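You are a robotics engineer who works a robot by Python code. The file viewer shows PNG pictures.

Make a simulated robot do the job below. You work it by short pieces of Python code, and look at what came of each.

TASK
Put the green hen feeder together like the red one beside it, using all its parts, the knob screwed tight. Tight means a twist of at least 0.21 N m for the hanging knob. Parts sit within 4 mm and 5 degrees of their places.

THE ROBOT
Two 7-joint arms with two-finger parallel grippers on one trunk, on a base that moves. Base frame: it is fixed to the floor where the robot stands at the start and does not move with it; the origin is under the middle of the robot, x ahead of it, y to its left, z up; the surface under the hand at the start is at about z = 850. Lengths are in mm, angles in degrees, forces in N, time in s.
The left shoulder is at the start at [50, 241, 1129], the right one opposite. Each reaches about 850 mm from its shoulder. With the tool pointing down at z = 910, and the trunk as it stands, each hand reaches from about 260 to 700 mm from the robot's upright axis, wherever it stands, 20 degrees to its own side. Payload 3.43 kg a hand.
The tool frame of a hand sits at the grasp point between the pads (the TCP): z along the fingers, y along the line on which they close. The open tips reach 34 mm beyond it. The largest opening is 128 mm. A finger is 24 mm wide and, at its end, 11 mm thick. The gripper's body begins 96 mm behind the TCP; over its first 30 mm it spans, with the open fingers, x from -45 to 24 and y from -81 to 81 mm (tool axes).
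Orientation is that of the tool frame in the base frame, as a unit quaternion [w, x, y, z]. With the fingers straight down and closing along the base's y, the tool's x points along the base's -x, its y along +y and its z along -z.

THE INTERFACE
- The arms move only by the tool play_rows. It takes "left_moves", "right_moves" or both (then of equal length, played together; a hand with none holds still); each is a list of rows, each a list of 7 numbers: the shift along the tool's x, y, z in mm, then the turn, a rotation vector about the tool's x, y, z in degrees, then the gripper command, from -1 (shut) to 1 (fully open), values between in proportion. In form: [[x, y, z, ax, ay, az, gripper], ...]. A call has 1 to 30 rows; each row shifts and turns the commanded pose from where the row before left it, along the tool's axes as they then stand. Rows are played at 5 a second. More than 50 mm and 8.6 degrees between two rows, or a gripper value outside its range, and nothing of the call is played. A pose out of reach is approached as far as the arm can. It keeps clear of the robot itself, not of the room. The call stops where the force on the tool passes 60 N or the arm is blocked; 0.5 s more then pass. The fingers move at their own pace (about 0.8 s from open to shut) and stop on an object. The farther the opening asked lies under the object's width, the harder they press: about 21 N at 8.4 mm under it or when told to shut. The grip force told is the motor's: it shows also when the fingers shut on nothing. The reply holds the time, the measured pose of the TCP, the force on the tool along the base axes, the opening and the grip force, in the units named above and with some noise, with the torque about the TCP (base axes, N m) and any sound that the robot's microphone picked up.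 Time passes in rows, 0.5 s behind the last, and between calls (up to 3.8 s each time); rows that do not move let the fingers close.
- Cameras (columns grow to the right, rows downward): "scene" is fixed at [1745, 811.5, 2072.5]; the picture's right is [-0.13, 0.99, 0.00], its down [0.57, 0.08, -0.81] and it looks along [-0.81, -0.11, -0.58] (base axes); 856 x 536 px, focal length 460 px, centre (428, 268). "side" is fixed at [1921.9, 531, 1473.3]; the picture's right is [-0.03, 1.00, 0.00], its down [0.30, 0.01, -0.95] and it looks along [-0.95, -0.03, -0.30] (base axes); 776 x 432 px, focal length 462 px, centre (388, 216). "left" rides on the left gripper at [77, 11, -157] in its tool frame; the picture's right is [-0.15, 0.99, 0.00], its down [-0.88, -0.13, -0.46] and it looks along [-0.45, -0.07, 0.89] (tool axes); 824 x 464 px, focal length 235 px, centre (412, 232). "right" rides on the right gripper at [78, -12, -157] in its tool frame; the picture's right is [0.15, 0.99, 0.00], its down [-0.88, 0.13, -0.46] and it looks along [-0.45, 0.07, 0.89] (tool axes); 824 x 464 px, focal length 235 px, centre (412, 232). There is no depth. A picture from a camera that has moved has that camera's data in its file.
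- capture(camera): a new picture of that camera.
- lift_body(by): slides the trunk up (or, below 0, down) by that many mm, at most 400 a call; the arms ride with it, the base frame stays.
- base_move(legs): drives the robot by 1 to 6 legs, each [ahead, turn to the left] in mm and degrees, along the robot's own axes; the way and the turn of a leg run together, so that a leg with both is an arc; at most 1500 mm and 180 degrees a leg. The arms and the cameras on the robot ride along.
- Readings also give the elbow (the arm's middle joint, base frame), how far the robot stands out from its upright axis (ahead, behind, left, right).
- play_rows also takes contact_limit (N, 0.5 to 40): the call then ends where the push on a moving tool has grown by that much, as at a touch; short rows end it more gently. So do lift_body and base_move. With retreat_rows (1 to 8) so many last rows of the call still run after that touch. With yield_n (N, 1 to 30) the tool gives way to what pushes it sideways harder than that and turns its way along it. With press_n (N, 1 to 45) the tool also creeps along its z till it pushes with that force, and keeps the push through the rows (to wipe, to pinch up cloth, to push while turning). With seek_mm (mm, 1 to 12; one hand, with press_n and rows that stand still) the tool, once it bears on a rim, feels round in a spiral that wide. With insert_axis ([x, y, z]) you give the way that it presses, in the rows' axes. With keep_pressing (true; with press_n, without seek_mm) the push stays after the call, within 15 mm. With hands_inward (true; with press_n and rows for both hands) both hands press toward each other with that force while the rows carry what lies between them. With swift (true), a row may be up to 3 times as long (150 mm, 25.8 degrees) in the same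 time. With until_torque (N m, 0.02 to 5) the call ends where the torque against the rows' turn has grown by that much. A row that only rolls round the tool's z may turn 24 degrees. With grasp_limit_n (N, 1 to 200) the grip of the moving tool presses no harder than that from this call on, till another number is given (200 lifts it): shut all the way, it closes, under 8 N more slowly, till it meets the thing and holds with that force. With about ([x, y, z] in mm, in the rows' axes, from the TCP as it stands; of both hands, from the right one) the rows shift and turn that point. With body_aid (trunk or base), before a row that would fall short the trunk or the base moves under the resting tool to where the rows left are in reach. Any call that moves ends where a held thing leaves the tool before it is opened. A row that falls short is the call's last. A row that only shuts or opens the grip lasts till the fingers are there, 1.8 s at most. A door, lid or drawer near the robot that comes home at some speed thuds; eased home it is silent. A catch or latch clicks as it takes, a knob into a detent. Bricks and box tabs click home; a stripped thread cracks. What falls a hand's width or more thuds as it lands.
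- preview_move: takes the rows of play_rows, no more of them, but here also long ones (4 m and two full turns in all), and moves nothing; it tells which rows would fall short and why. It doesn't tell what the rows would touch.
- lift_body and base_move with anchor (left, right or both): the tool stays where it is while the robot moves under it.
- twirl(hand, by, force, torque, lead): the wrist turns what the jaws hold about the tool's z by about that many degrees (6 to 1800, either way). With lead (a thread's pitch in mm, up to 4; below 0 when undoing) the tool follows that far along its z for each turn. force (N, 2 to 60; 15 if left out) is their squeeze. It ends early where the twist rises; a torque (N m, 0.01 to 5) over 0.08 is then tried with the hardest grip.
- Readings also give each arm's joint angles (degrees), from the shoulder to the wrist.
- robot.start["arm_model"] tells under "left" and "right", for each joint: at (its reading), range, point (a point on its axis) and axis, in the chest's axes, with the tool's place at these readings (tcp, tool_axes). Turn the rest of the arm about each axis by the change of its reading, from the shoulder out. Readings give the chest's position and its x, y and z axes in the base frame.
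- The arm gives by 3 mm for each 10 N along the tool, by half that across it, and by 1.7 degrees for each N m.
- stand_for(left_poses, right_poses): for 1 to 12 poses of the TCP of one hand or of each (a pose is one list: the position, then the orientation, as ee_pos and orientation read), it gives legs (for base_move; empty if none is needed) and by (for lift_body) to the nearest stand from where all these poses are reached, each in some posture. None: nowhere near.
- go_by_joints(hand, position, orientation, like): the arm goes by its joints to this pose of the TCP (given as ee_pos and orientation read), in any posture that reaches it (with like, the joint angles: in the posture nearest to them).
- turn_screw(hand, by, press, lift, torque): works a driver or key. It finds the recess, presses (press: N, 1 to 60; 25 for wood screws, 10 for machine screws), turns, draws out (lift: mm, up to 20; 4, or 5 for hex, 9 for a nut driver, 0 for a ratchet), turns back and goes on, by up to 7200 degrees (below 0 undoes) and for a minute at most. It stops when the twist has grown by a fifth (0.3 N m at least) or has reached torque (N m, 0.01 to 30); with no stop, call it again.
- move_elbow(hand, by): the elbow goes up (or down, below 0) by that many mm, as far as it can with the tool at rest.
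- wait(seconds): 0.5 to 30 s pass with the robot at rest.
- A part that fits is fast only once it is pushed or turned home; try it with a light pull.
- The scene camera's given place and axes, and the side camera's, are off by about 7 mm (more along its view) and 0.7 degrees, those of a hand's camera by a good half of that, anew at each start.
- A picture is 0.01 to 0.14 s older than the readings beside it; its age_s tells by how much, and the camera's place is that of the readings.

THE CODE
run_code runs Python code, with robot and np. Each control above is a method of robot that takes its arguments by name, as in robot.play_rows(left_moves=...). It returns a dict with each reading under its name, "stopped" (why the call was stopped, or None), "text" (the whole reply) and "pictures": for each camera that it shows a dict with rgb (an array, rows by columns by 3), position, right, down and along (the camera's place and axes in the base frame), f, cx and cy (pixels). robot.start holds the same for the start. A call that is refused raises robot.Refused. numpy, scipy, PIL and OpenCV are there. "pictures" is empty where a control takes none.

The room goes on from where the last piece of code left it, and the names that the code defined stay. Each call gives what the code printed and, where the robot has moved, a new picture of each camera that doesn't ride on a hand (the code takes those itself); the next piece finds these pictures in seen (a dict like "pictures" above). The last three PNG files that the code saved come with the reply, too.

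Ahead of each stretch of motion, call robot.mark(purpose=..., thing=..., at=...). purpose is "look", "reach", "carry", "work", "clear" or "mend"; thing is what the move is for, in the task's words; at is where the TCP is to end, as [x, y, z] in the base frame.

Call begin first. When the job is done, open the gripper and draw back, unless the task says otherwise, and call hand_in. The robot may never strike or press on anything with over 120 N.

Request:
begin()

```text
The code runs in /workdir/runs/start0.
t: 0.0
left_ee_pos: [352.7, 122.4, 1141.7]
left_orientation: [-0.001, -0.001, 1.0, -0.001]
left_contact_force: [-1.0, -0.1, -0.1]
left_torque: [0.0, -0.08, -0.01]
left_grip_width: 128.1
left_finger_force: 0.2
left_joint angles: [112.8, 31.2, -69.0, 103.4, -60.7, 115.2, -97.3]
left_elbow: [301.7, 387.6, 1241.4]
right_ee_pos: [308.3, -209.6, 1142.4]
right_orientation: [0.0, -0.001, 1.0, -0.001]
right_contact_force: [-0.3, 0.0, -0.3]
right_torque: [0.0, -0.01, -0.04]
right_grip_width: 128.0
right_finger_force: 0.0
right_joint angles: [-10.1, 139.4, 45.4, 115.3, -35.1, 89.0, -130.1]
right_elbow: [107.9, -433.9, 1367.5]
trunk travel left (down, up): [-300.0, 101.0]
robot x, y, heading: [-0.6, 1.3, 0.1]
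stands out: [397.0, 280.0, 452.0, 504.0]
chest position: [0.4, -0.4, 1128.1]
chest axes: [[1.0, 0.0, 0.0], [0.0, 1.0, 0.0], [0.0, 0.0, 1.0]]
at 0 s; pictures: scene, side
```

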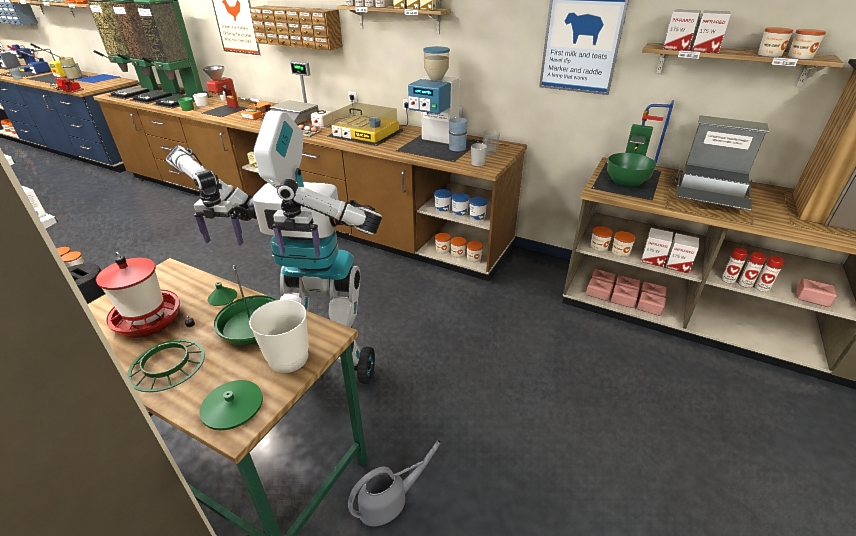

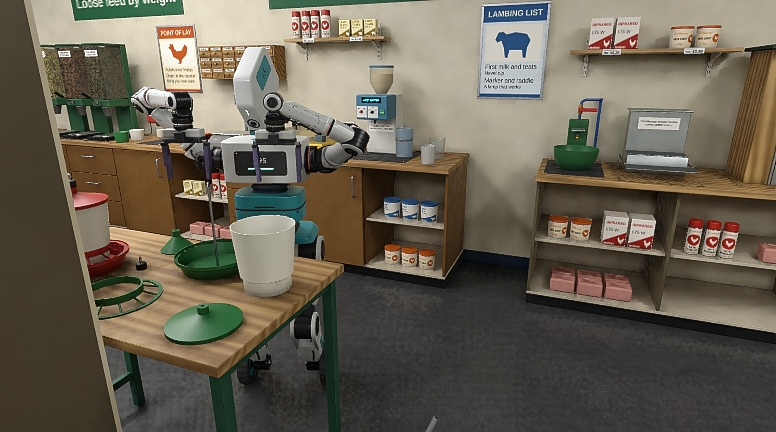

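```python
from PIL import Image
import json
print(robot.start.keys())
print(robot.start["arm_model"])
P={}
for c in ["scene","side","left","right"]:
    r=robot.capture(camera=c)
    P[c]=r["pictures"][c]
    print(c,{k:v for k,v in P[c].items() if k!="rgb"})
def save(p,name,box=None,s=1):
    im=Image.fromarray(p["rgb"] if isinstance(p,dict) else p)
    if box: im=im.crop(box)
    if s!=1: im=im.resize((int(im.width*s),int(im.height*s)),Image.LANCZOS)
    im.save(name)
save(P["left"],"l.png",s=2);save(P["right"],"r.png",s=2)
save(P["scene"],"s.png",(80,230,380,470),4.5)
```

```text
dict_keys(['stopped', 'text', 't', 'left_ee_pos', 'left_orientation', 'left_contact_force', 'left_torque', 'left_grip_width', 'left_finger_force', 'left_joint angles', 'left_elbow', 'right_ee_pos', 'right_orientation', 'right_contact_force', 'right_torque', 'right_grip_width', 'right_finger_force', 'right_joint angles', 'right_elbow', 'trunk travel left (down, up)', 'robot x, y, heading', 'stands out', 'chest position', 'chest axes', 'pictures', 'arm_model'])
{'left': {'at': [112.76, 31.18, -69.02, 103.43, -60.72, 115.16, -97.27], 'range': [[-66.0, 170.0], [-23.0, 147.0], [-147.0, 147.0], [2.0, 144.0], [-164.0, 164.0], [-115.0, 115.0], [-172.0, 172.0]], 'point': [[50.0, 176.7, 0.0], [50.0, 241.1, 0.0], [123.4, 289.3, 30.8], [300.7, 385.7, 113.0], [328.6, 305.9, 162.7], [352.2, 122.9, 249.7], [352.2, 122.8, 194.7]], 'axis': [[0.0, -1.0, 0.0], [-0.3869, 0.0, 0.9221], [-0.7889, -0.5178, -0.331], [0.5322, -0.3063, -0.7893], [-0.1157, 0.8972, -0.4262], [0.9918, 0.1277, -0.0005], [0.0003, 0.0012, 1.0]], 'slides': [False, False, False, False, False, False, False], 'tcp': [352.1, 122.6, 13.7], 'tool_axes': [[-1.0, -0.0012, 0.0003], [-0.0012, 1.0, -0.0012], [-0.0003, -0.0012, -1.0]]}, 'right': {'at':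 [-10.05, 139.42, 45.4, 115.29, -35.13, 89.04, -130.05], 'range': [[-66.0, 170.0], [-23.0, 147.0], [-147.0, 147.0], [2.0, 144.0], [-164.0, 164.0], [-115.0, 115.0], [-172.0, 172.0]], 'point': [[50.0, -176.8, 0.0], [50.0, -241.2, 0.0], [62.3, -301.6, 69.6], [106.5, -432.0, 238.5], [177.1, -365.5, 253.1], [308.0, -209.1, 249.5], [308.0, -209.2, 194.5]], 'axis': [[0.0, -1.0, 0.0], [-0.9847, 0.0, 0.1745], [0.1326, -0.6505, 0.7479], [-0.6213, 0.5333, 0.574], [0.6416, 0.7668, -0.018], [-0.767, 0.6417, -0.0016], [0.0004, -0.0019, -1.0]], 'slides': [False, False, False, False, False, False, False], 'tcp': [308.1, -209.5, 13.5], 'tool_axes': [[-1.0, -0.0024, -0.0004], [-0.0024, 1.0, -0.002], [0.0004, -0.0019, -1.0]]}}
scene {'position': array([1745. ,  811.5, 2072.5]), 'right': array([-0.1314,  0.9913,  0.    ]), 'down': array([ 0.5744,  0.0761, -0.815 ]), 'along': array([-0.8079, -0.1071, -0.5794]), 'f': 460.5, 'cx': 428.0, 'cy': 268.0, 'age_s': 0.044}
side {'position': array([1921.9,  531. , 1473.3]), 'right': array([-0.0285,  0.9996,  0.    ]), 'down': array([ 0.2968,  0.0084, -0.9549]), 'along': array([-0.9545, -0.0272, -0.2969]), 'f': 461.5, 'cx': 388.0, 'cy': 216.0, 'age_s': 0.022}
left {'position': array([ 274.9,  135.9, 1300.6]), 'right': array([ 1.439e-01,  9.896e-01, -3.000e-04]), 'down': array([ 0.8809, -0.128 ,  0.4556]), 'along': array([ 0.4508, -0.0658, -0.8902]), 'f': 234.8, 'cx': 412.0, 'cy': 232.0, 'age_s': 0.016}
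right {'position': array([ 229.5, -221.2, 1299.3]), 'right': array([-0.1484,  0.9889, -0.0011]), 'down': array([0.8799, 0.1326, 0.4563]), 'along': array([ 0.4514,  0.0667, -0.8899]), 'f': 234.8, 'cx': 412.0, 'cy': 232.0, 'age_s': 0.027}
at 0 s; pictures: l.png, r.png, s.png
```

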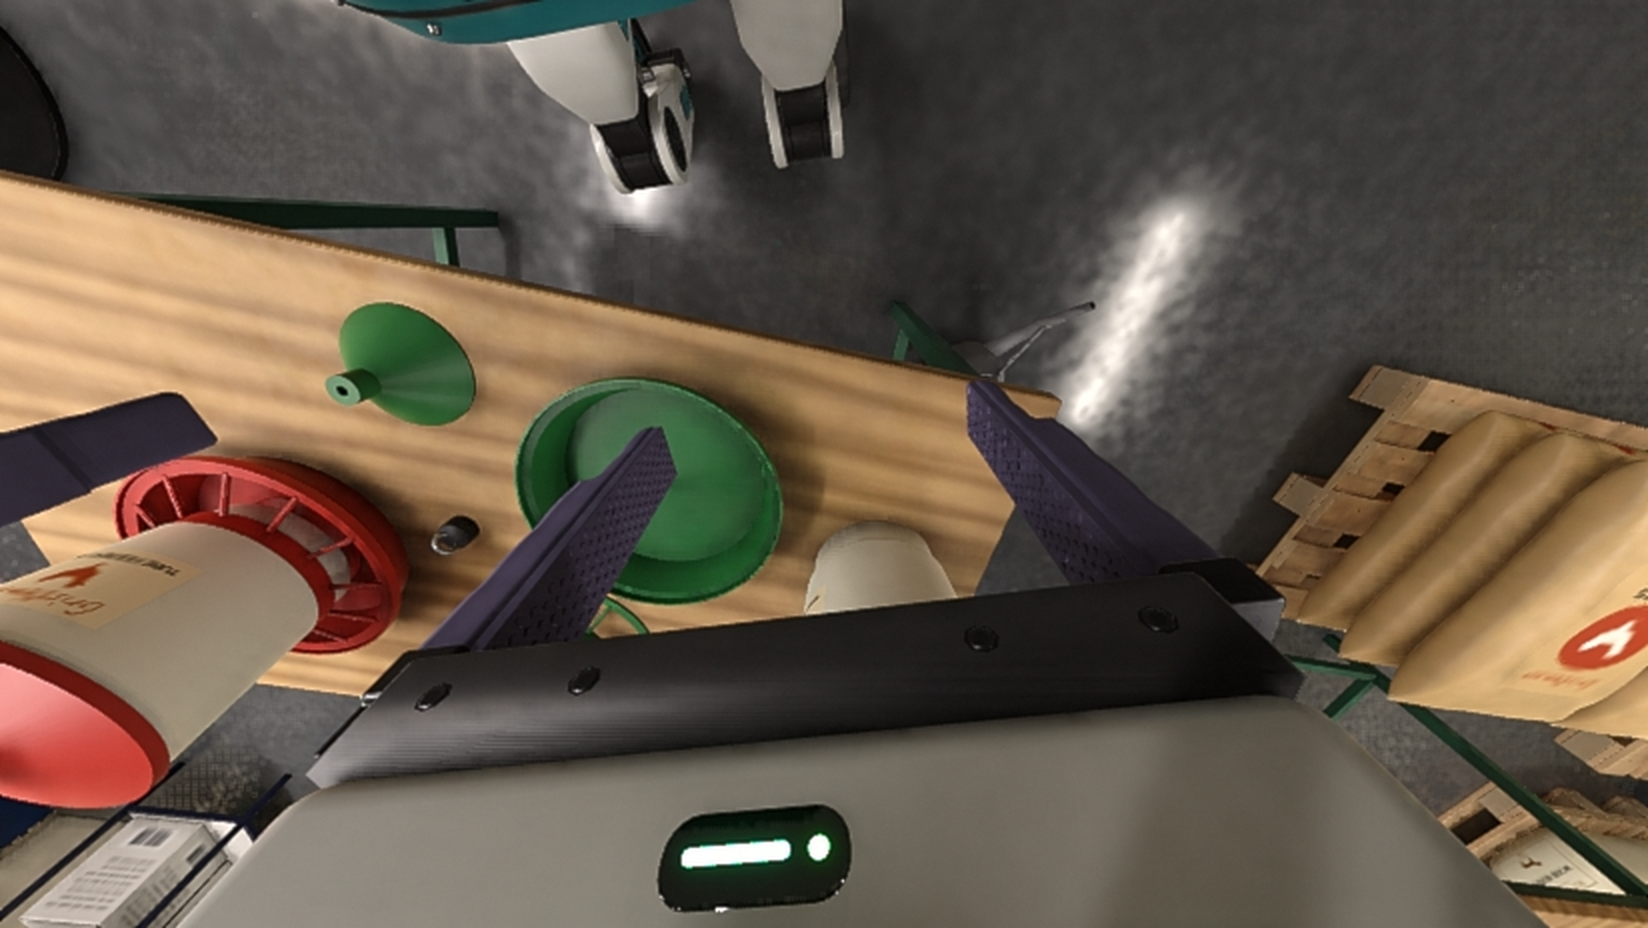

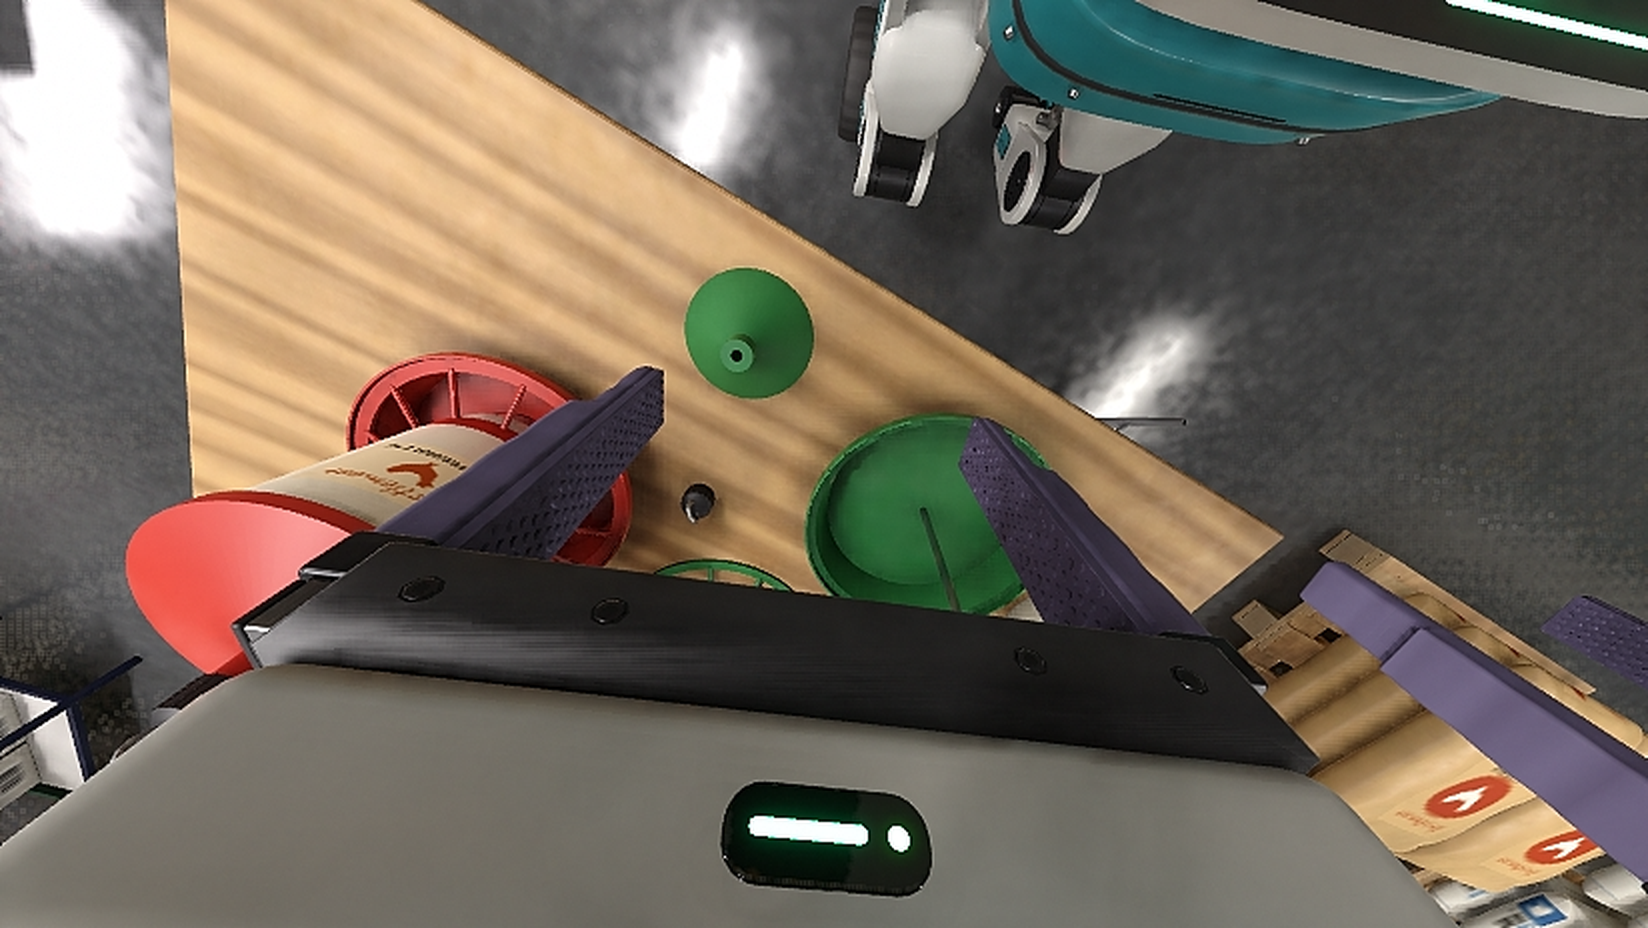

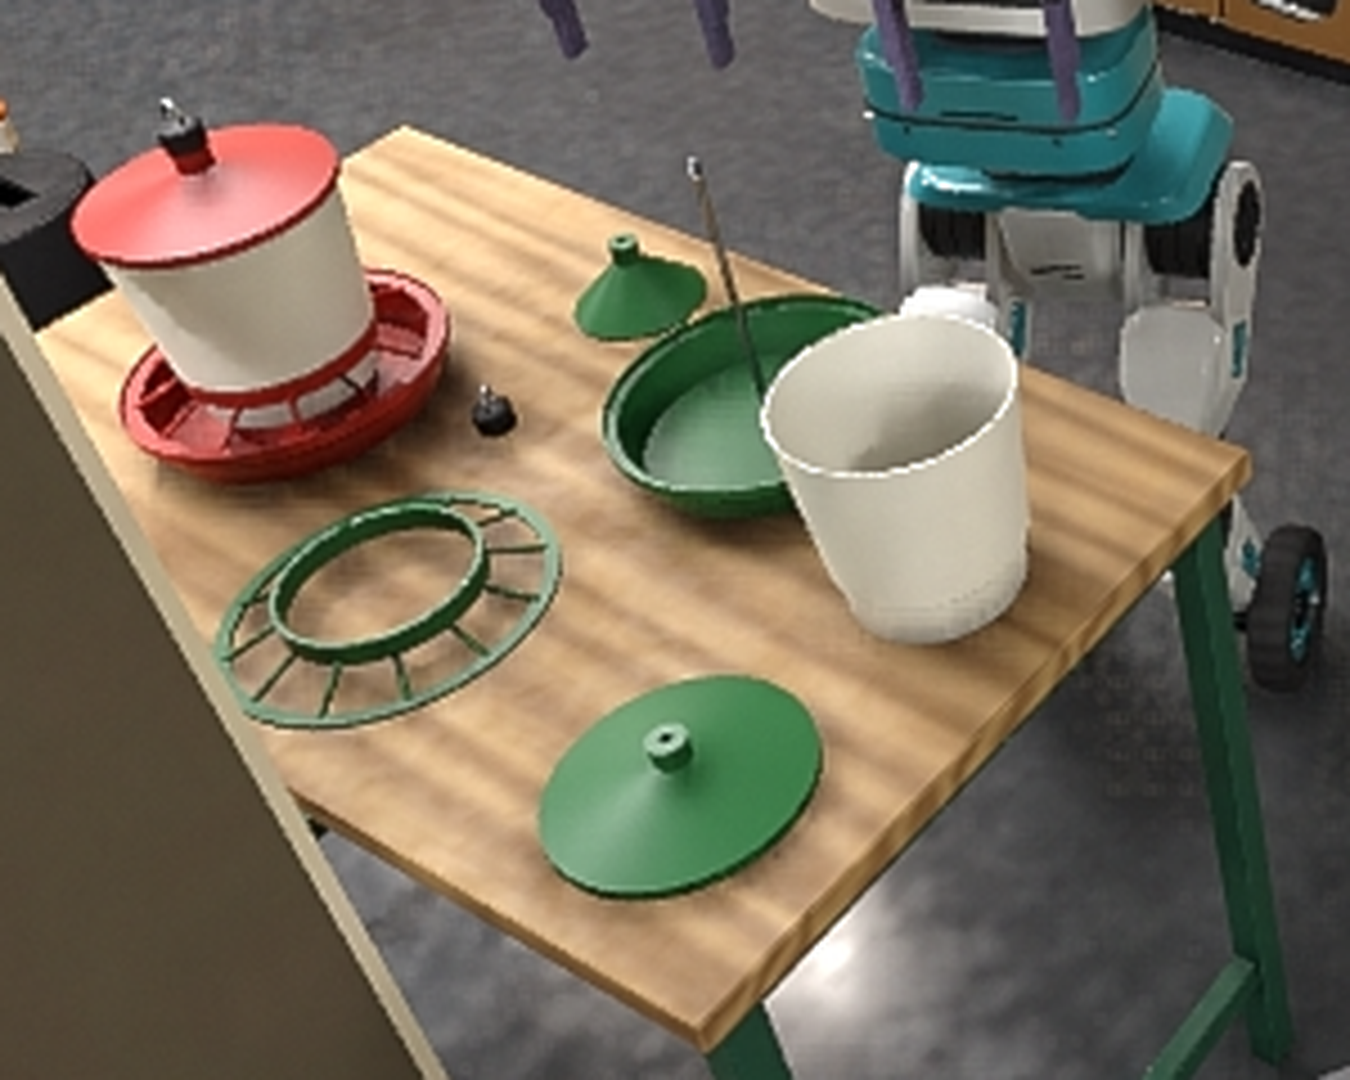

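```python
def cap(c,n=1):
    ps=[robot.capture(camera=c)["pictures"][c] for i in range(n)]
    p=dict(ps[0]); p["rgb"]=np.mean([q["rgb"].astype(float) for q in ps],0).round().astype(np.uint8)
    for k in ["position","right","down","along"]:
        p[k]=np.mean([q[k] for q in ps],0)
    return p
P0={c:cap(c,6) for c in ["scene","side","left","right"]}
save(P0["side"],"a.png",(60,150,360,390),5)
save(P0["right"],"b.png",(50,110,560,350),3.2)
save(P0["left"],"c.png",(0,130,520,410),3.1)
print(robot.capture(camera="side")["text"])
```

```text
taken
at 0 s; pictures: a.png, b.png, c.png
```

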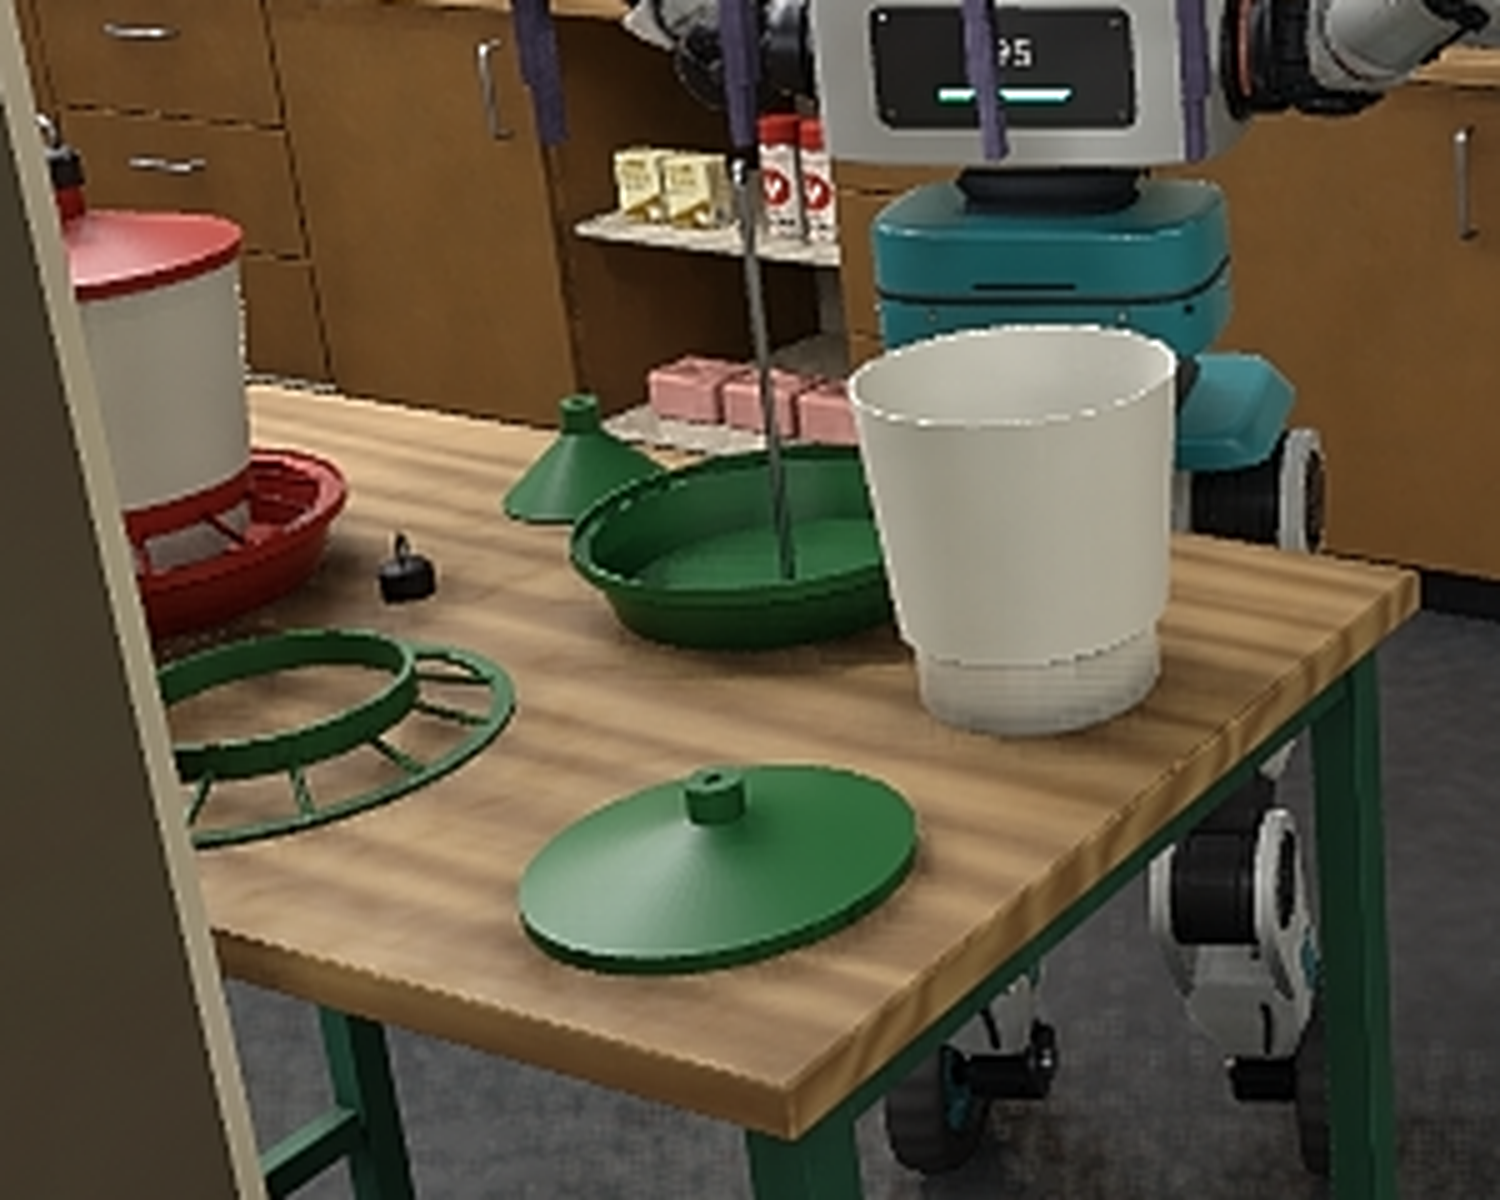

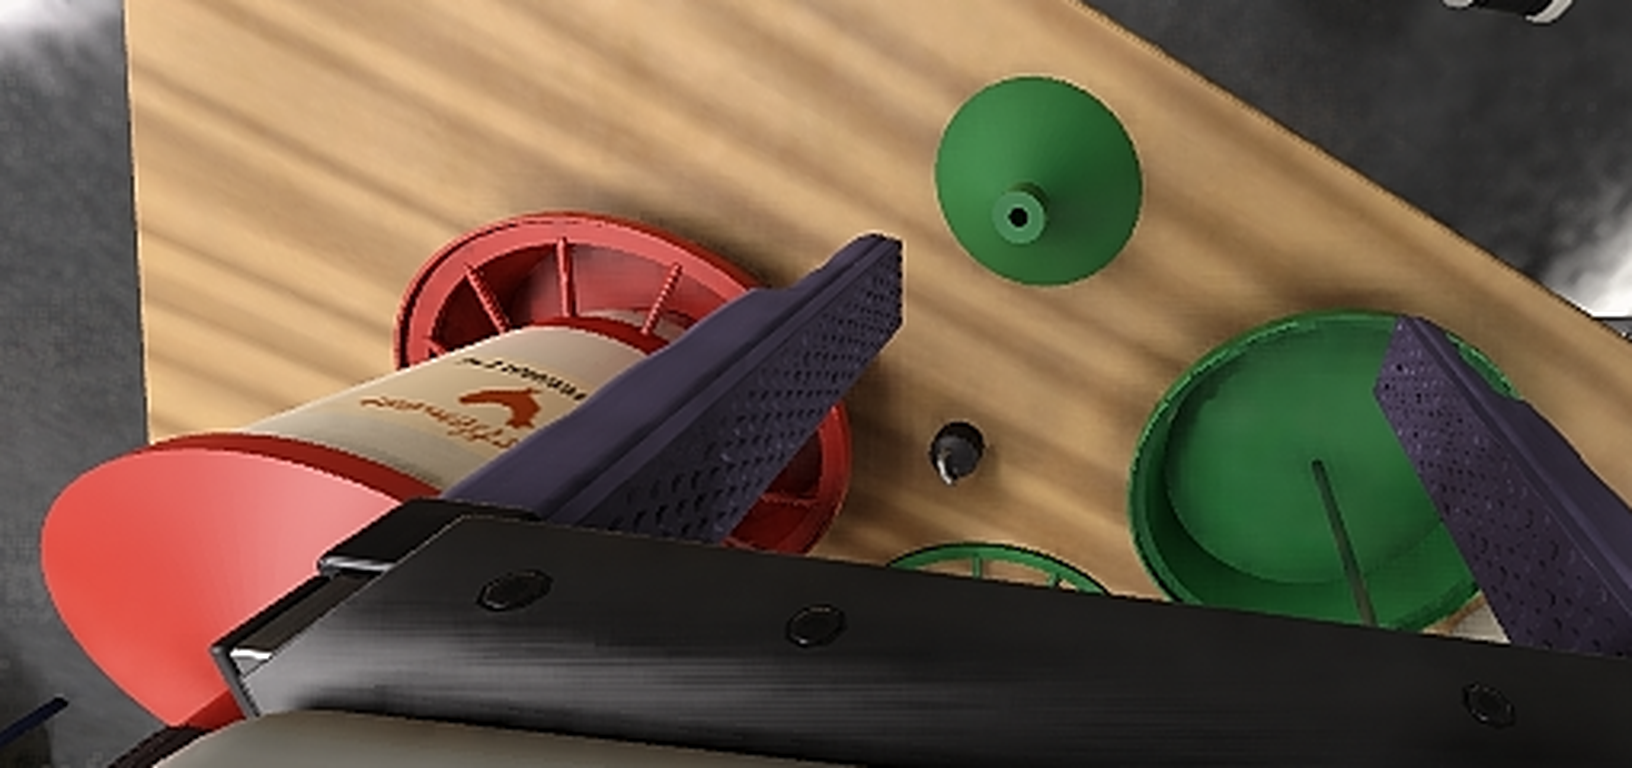

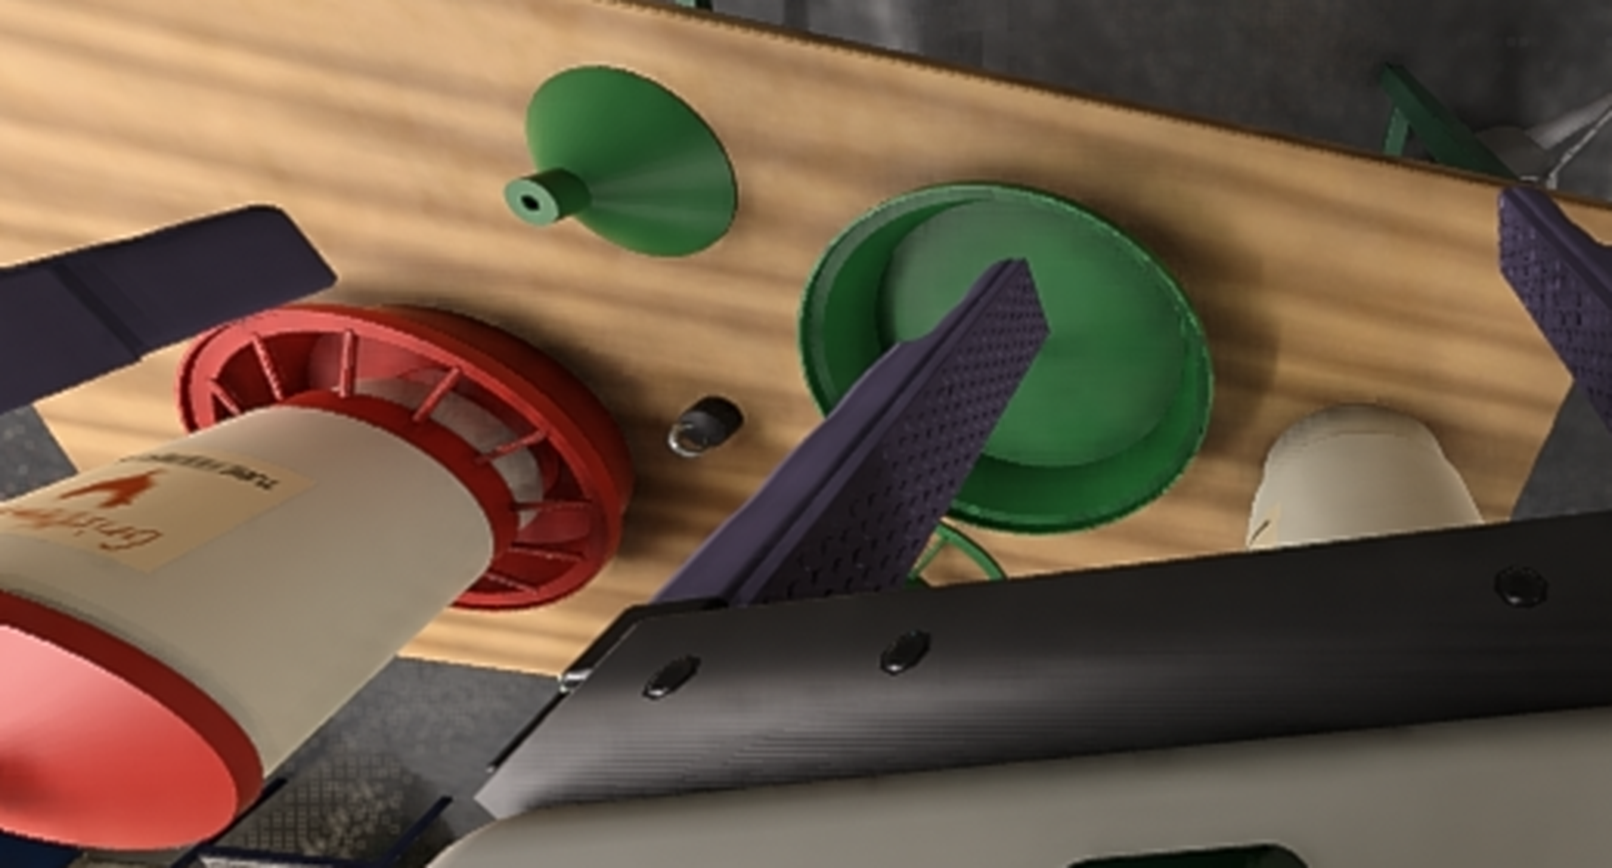

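```python
from scipy.spatial.transform import Rotation as Rot
from scipy.optimize import least_squares
import cv2
def ray(p,uv):
    d=p["along"]+p["right"]*(uv[0]-p["cx"])/p["f"]+p["down"]*(uv[1]-p["cy"])/p["f"]
    return np.array(p["position"],float),d/np.linalg.norm(d)
def proj(p,X):
    X=np.asarray(X,float)-p["position"]
    z=X@p["along"]
    return np.stack([p["cx"]+p["f"]*(X@p["right"])/z,p["cy"]+p["f"]*(X@p["down"])/z],-1)
def onz(p,uv,z):
    o,d=ray(p,uv); return o+d*(z-o[2])/d[2]
def tri(obs):
    A=np.zeros((3,3));b=np.zeros(3)
    for p,uv in obs:
        o,d=ray(p,uv);M=np.eye(3)-np.outer(d,d);A+=M;b+=M@o
    X=np.linalg.solve(A,b)
    return X.round(1),[ (proj(p,X)-uv).round(1).tolist() for p,uv in obs]
S,D,L,R=[P0[c] for c in ["scene","side","left","right"]]
sc=lambda u,v:(S,np.array([u/4.5+80,v/4.5+230]))
sd=lambda u,v:(D,np.array([u/5+60,v/5+150]))
rr=lambda u,v:(R,np.array([u/3.2+50,v/3.2+110]))
ll=lambda u,v:(L,np.array([u/3.1,v/3.1+130]))
print("cone top",tri([rr(1019,217),ll(530,202),sd(579,399),sc(623,241)]))
print("cone top LR",tri([rr(1019,217),ll(530,202)]))
print("rod top",tri([sd(738,160),sc(693,160)]))
print("rod bot",tri([sd(789,578),rr(1317,462)]))
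print("lid top",tri([sd(713,778),sc(667,739)]))
print("knob eye top",tri([sd(400,537),sc(485,386),rr(950,482),ll(682,445)]))
print("corner near L",tri([sd(1417,572),sc(1250,452),(R,np.array([1284/2,538/2])),(L,np.array([1060/2,401/2]))]))
print("corner far L",tri([sd(790,1090),sc(703,1022)]))
for nm,o in [("rodbot",rr(1317,462)),("lid",sd(713,778)),("lid",sc(667,739))]:
    print(nm,onz(*o,855),onz(*o,905))
```

```text
cone top (array([ 339.4, -279.4,  913.8]), [[-0.8, 1.7], [5.7, -2.0], [4.4, 1.9], [-5.1, -2.6]])
cone top LR (array([ 336.2, -277. ,  925.6]), [[-0.4, 1.9], [-0.4, -1.8]])
rod top (array([ 509.1,  -65.1, 1135.6]), [[5.4, 1.9], [-5.0, -1.2]])
rod bot (array([498.9, -76.4, 851.9]), [[2.5, -0.5], [-3.6, 0.7]])
lid top (array([875.8,  40.3, 899. ]), [[5.6, 1.7], [-4.7, -0.9]])
knob eye top (array([ 525. , -316.1,  885.3]), [[4.8, 0.7], [-5.5, -1.3], [0.1, -0.9], [3.5, -0.8]])
corner near L (array([472.7, 353.7, 844.9]), [[4.8, 1.0], [-3.6, -2.0], [-3.5, -1.8], [1.3, 1.6]])
corner far L (array([1042.5,  135.1,  833.8]), [[5.5, 1.7], [-4.4, -1.0]])
rodbot [493.94651007 -70.02466321 855.        ] [464.18660572 -87.03741774 905.        ]
lid [786.78274252 -16.59586409 855.        ] [878.57614843  27.68651211 905.        ]
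lid [844.97758627  28.49463455 855.        ] [881.93949238  60.65091239 905.        ]
at 0 s; pictures: none, as the robot has not moved
```

```python
from PIL import ImageDraw
def zoom(p,name,box,s,pts=None,curves=None,grid=10,gamma=1.0):
    rgb=p["rgb"]
    if gamma!=1: rgb=(255*(rgb/255.)**gamma).astype(np.uint8)
    im=Image.fromarray(rgb).crop(box); im=im.resize((int(im.width*s),int(im.height*s)),Image.BICUBIC)
    d=ImageDraw.Draw(im)
    f=lambda uv:((uv[0]-box[0])*s,(uv[1]-box[1])*s)
    if grid:
        for u in range(-(-box[0]//grid)*grid,box[2],grid):
            x=(u-box[0])*s; d.line([x,0,x,8],fill=(255,255,0)); d.text((x+2,8),str(u),fill=(255,255,0))
        for v in range(-(-box[1]//grid)*grid,box[3],grid):
            y=(v-box[1])*s; d.line([0,y,8,y],fill=(255,255,0)); d.text((10,y-4),str(v),fill=(255,255,0))
    for uv in (pts if pts is not None else []):
        x,y=f(uv); d.line([x-4,y,x+4,y],fill=(255,0,255)); d.line([x,y-4,x,y+4],fill=(255,0,255))
    for c in (curves or []):
        for uv in c:
            x,y=f(uv); d.ellipse([x-1,y-1,x+1,y+1],fill=(0,255,255))
    if name: im.save(name)
    return im
def q2R(q): return Rot.from_quat([q[1],q[2],q[3],q[0]]).as_matrix()
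def R2q(M):
    q=Rot.from_matrix(M).as_quat(); return [float(q[3]),float(q[0]),float(q[1]),float(q[2])]
st=robot.start
tips=[]
for h in ["left","right"]:
    p=np.array(st[h+"_ee_pos"]);M=q2R(st[h+"_orientation"])
    for sy in (-1,1):
        for x in(-12,12):
            for y in (64,75):
                tips.append(p+M@np.array([x,sy*y,34]))
tips=np.array(tips)
zoom(S,"a.png",(185,205,335,275),10,proj(S,tips))
zoom(D,"b.png",(155,140,315,200),10,proj(D,tips))
a=zoom(L,None,(280,170,540,270),6,proj(L,tips));b=zoom(R,None,(280,170,540,270),6,proj(R,tips))
im=Image.new("RGB",(a.width,a.height*2));im.paste(a,(0,0));im.paste(b,(0,a.height));im.save("c.png")
```

```text
at 0 s; pictures: a.png, b.png, c.png
```

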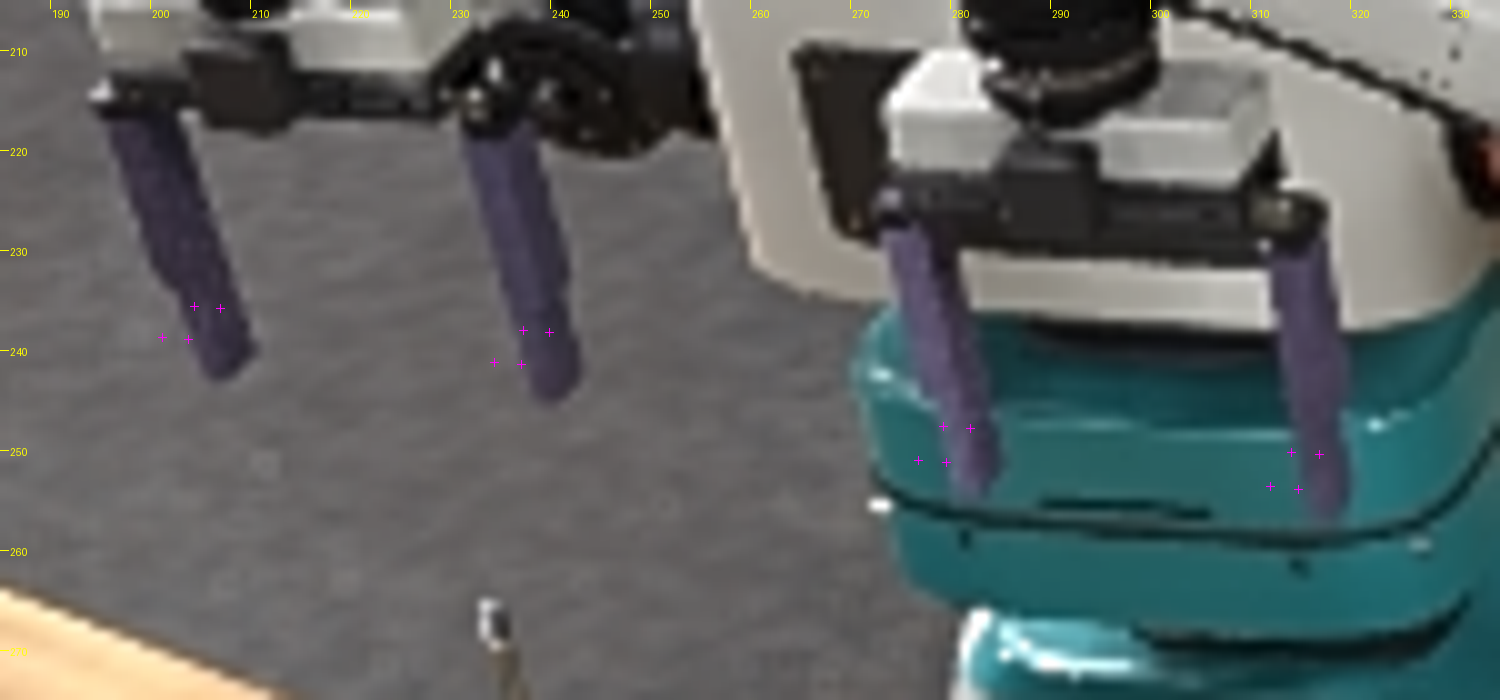

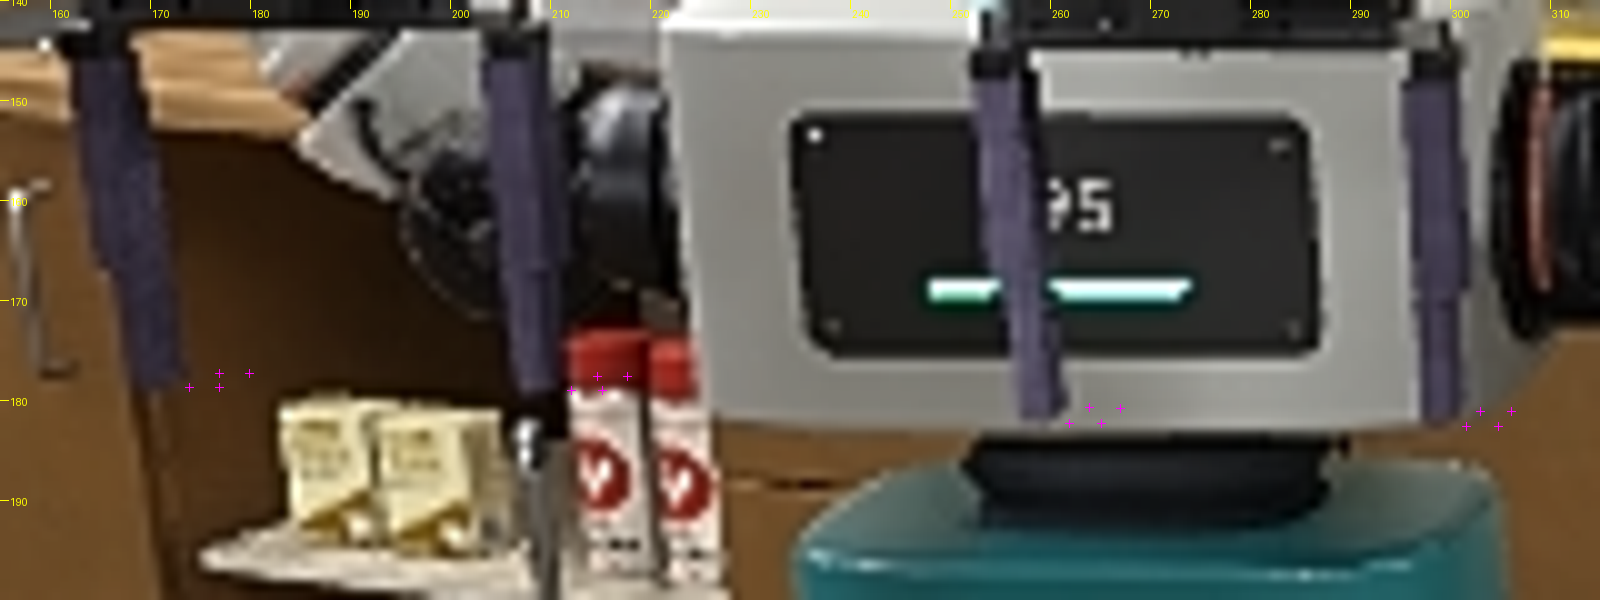

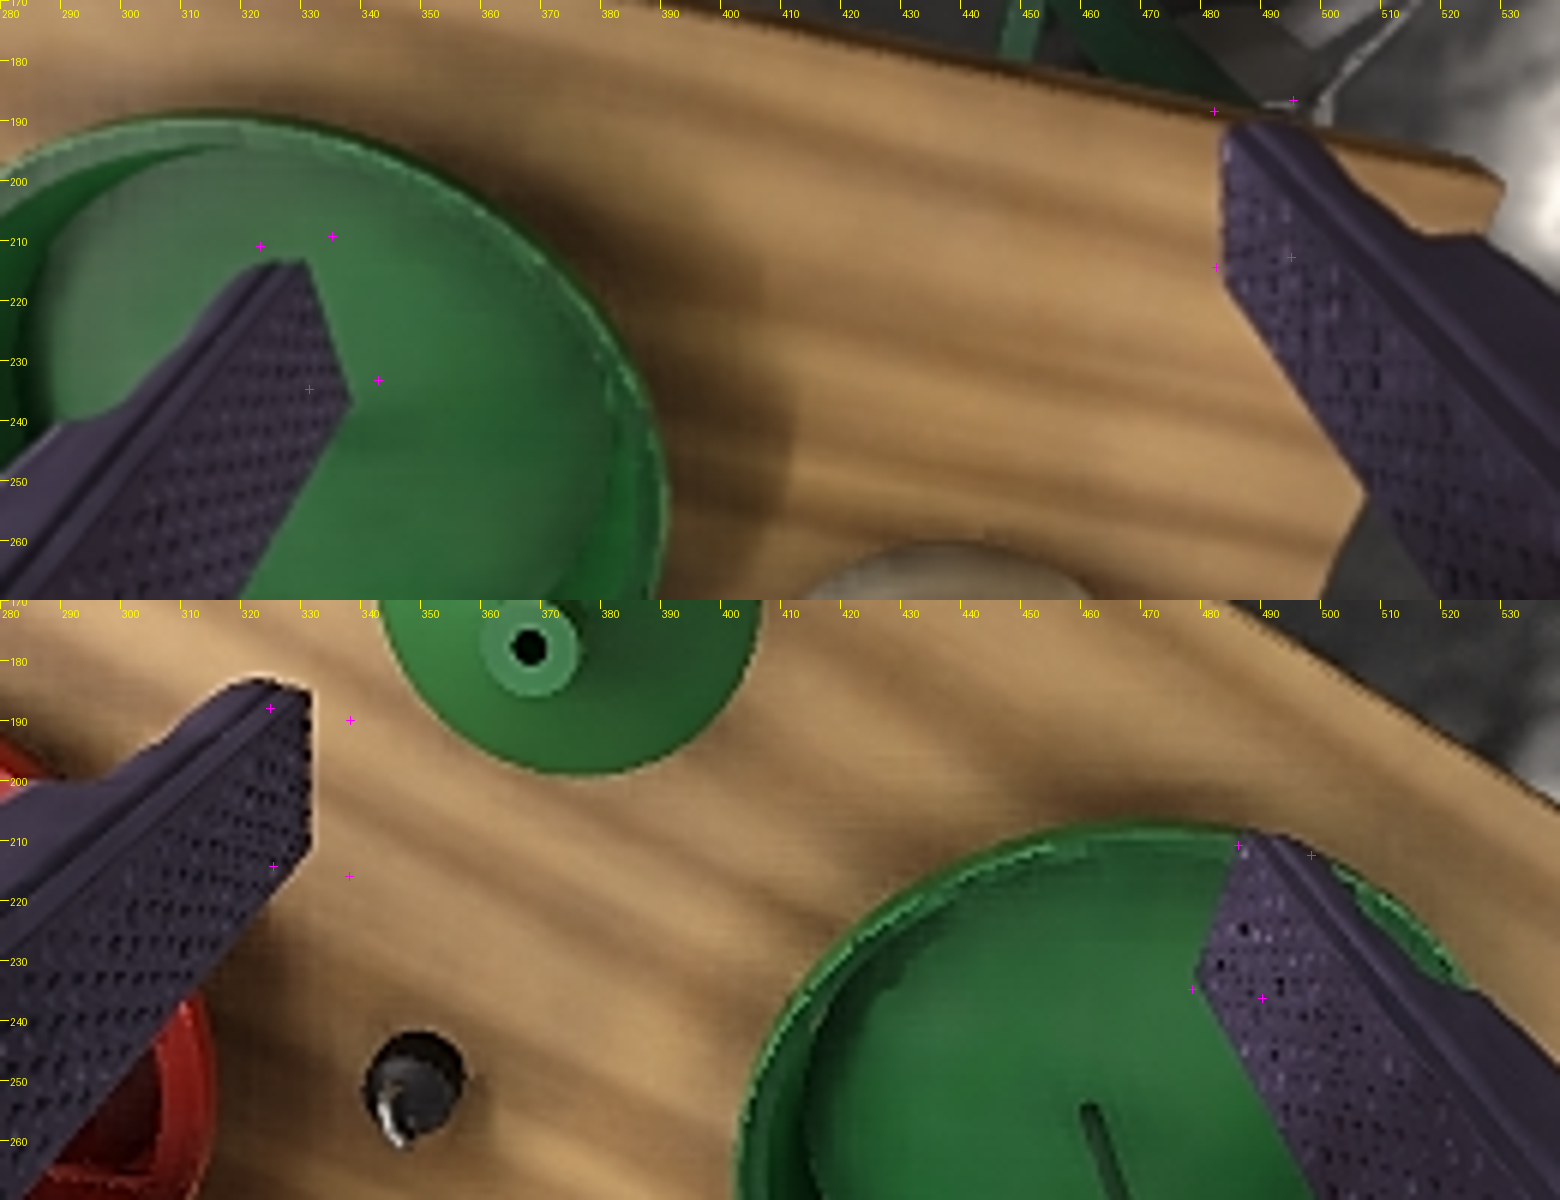

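```python
from scipy.ndimage import map_coordinates, gaussian_filter
for c in P0: P0[c]["cam"]=c
CAL={c:np.zeros(6) for c in P0}
def cor(p,cal=None):
    k=(cal if cal is not None else CAL)[p["cam"]]
    B=np.stack([p["right"],p["down"],p["along"]],1)
    U,_,Vt=np.linalg.svd(B);B=U@Vt
    B2=B@Rot.from_rotvec(np.radians(k[3:])).as_matrix()
    q=dict(p);q["position"]=p["position"]+B@k[:3];q["right"],q["down"],q["along"]=B2.T
    return q
class BA:
    def __init__(s): s.v={};s.pr={};s.terms=[]
    def var(s,n,val,sig=None):
        s.v[n]=np.atleast_1d(np.array(val,float))
        if sig is not None: s.pr[n]=(s.v[n].copy(),np.array(sig,float))
    def add(s,name,fn): s.terms=[t for t in s.terms if t[0]!=name]+[(name,fn)]
    def solve(s,verbose=True,free=None):
        names=free or list(s.v);sz=[len(s.v[n]) for n in names];ix=np.cumsum([0]+sz)
        def un(x):
            v=dict(s.v);v.update({n:x[ix[i]:ix[i+1]] for i,n in enumerate(names)});return v
        def f(x):
            v=un(x);cache={}
            def C(p):
                if id(p) not in cache: cache[id(p)]=cor(p,v)
                return cache[id(p)]
            r=[np.ravel(fn(v,C)) for _,fn in s.terms]+[(v[n]-m)/sg for n,(m,sg) in s.pr.items()]
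            return np.concatenate(r)
        x0=np.concatenate([s.v[n] for n in names])
        o=least_squares(f,x0,loss="soft_l1",f_scale=1.5,x_scale=1.0,max_nfev=40)
        s.v=un(o.x)
        cov=np.linalg.pinv(o.jac.T@o.jac);sd_=np.sqrt(np.diag(cov))
        s.sd={n:sd_[ix[i]:ix[i+1]] for i,n in enumerate(names)}
        for c in CAL: CAL[c]=s.v[c].copy()
        if verbose:
            for n in names: print(n,s.v[n].round(2),"+-",s.sd[n].round(2))
            out=[]
            for nm,fn in s.terms:
                r=np.ravel(fn(s.v,lambda p:cor(p,s.v)));out.append(f"{nm}:{np.sqrt((r**2).mean()):.1f}")
            print(" ".join(out))
ba=BA()
for c in ["scene","side"]: ba.var(c,np.zeros(6),[5,5,9,.5,.5,.5])
for c in ["left","right"]: ba.var(c,np.zeros(6),[2.5,2.5,4,.3,.3,.3])
def addpt(name,Xf,p,uv,sig=0.7):
    uv=np.array(uv,float)
    ba.add(name,lambda v,C:(proj(C(p),Xf(v))-uv)/sig)
# fingertips
ba.var("tipw",[66,34,12],[2,1,0.7])
MOUNT={}
for h,p,uvs in [("left",L,[(330.7,213.3),(338.7,237.3),(483.3,191.5),(483.8,217.5)]),("right",R,[(331.8,185.3),(331.8,211.3),(486,208.5),(479,232.8)])]:
    T=np.array(st[h+"_ee_pos"]);M=q2R(st[h+"_orientation"])
    print(h,M.T@(p["position"]-T),M.T@p["right"],M.T@p["down"],M.T@p["along"])
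    for i,(sx,sy) in enumerate([(1,-1),(-1,-1),(1,1),(-1,1)]):
        addpt(f"tip{h}{i}",lambda v,T=T,M=M,sx=sx,sy=sy:T+M@np.array([sx*v["tipw"][2],sy*v["tipw"][0],v["tipw"][1]]),p,uvs[i],1.0)
tc=tips.reshape(4,4,3).mean(1) # L-,L+,R-,R+
for i,(os_,od) in enumerate([((3.0,3.6),(-4.8,0)),((3.4,3.5),(-4.6,0)),((3.8,4.1),(-5.9,.5)),((3.4,3.9),(-5.6,.4))]):
    addpt(f"fs{i}",lambda v,X=tc[i]:X,S,proj(S,tc[i])+os_,0.6)
    addpt(f"fd{i}",lambda v,X=tc[i]:X,D,proj(D,tc[i])+od,0.6)
ba.var("cone",[337,-278,922]);ba.var("rodtop",[500,-70,1135]);ba.var("lid",[875,40,900]);ba.var("rodbot",[497,-72,855])
for o in [rr(1019,217),ll(530,202),sd(579,399),sc(623,241)]: addpt("cone"+o[0]["cam"],lambda v:v["cone"],*o,0.5)
for o in [sd(738,160),sc(693,160)]: addpt("rodtop"+o[0]["cam"],lambda v:v["rodtop"],*o)
for o in [sd(789,578),rr(1317,462)]: addpt("rodbot"+o[0]["cam"],lambda v:v["rodbot"],*o)
for o in [sd(713,778),sc(667,739)]: addpt("lid"+o[0]["cam"],lambda v:v["lid"],*o,0.4)
ba.var("c1",[472,353,850]);ba.var("c2",[1042,135,850])
for o in [sd(1417,572),sc(1250,452),(R,np.array([1284/2,538/2])),(L,np.array([530.5,200]))]: addpt("c1"+o[0]["cam"],lambda v:v["c1"],*o,1.0)
for o in [sd(790,1090),sc(703,1022)]: addpt("c2"+o[0]["cam"],lambda v:v["c2"],*o,1.0)
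ba.solve()
```

```text
left [  78.09083273   13.33821989 -158.77094739] [-0.14587724  0.98930855 -0.00196869] [-0.87972862 -0.13067333 -0.45710196] [-0.4524489  -0.06492362  0.88942747]
right [  78.82335615  -11.75615329 -156.87664385] [ 1.46421905e-01  9.89195044e-01 -8.78095044e-04] [-0.88016253  0.12992707 -0.45656253] [-0.45153428  0.06757673  0.88976572]
scene [-0.44 -0.82 -0.52  0.34 -0.38  0.33] +- [4.4  4.7  7.5  0.16 0.16 0.21]
side [1.36 0.06 4.82 0.03 0.5  0.05] +- [4.31 4.58 7.08 0.17 0.17 0.22]
left [ 0.8  -3.15  1.79 -0.05  0.21  0.2 ] +- [0.96 1.11 2.12 0.26 0.21 0.18]
right [ 3.21  3.06  3.28  0.15 -0.1  -0.49] +- [0.98 1.16 2.38 0.27 0.21 0.25]
tipw [65.89 34.02 11.89] +- [0.77 0.98 0.32]
cone [ 337.16 -274.38  921.7 ] +- [1.24 1.16 1.82]
rodtop [ 495.27  -68.35 1138.64] +- [8.   4.53 3.86]
lid [866.57  37.54 901.73] +- [5.89 3.9  4.94]
rodbot [496.22 -67.03 851.68] +- [2.51 1.85 2.52]
c1 [466.96 352.92 848.78] +- [2.61 2.31 2.91]
c2 [1036.23  133.42  838.03] +- [8.31 5.47 8.55]
tipleft0:0.1 tipleft1:0.2 tipleft2:0.1 tipleft3:0.3 tipright0:0.1 tipright1:0.4 tipright2:0.4 tipright3:0.1 fs0:0.6 fd0:0.4 fs1:0.1 fd1:0.3 fs2:0.2 fd2:0.4 fs3:0.4 fd3:0.3 coneright:0.2 coneleft:0.0 coneside:0.3 conescene:0.6 rodtopside:0.4 rodtopscene:0.4 rodbotside:0.2 rodbotright:0.1 lidside:0.1 lidscene:0.1 c1side:0.2 c1scene:0.3 c1right:1.0 c1left:0.8 c2side:0.1 c2scene:0.2
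at 0 s; pictures: none, as the robot has not moved
```

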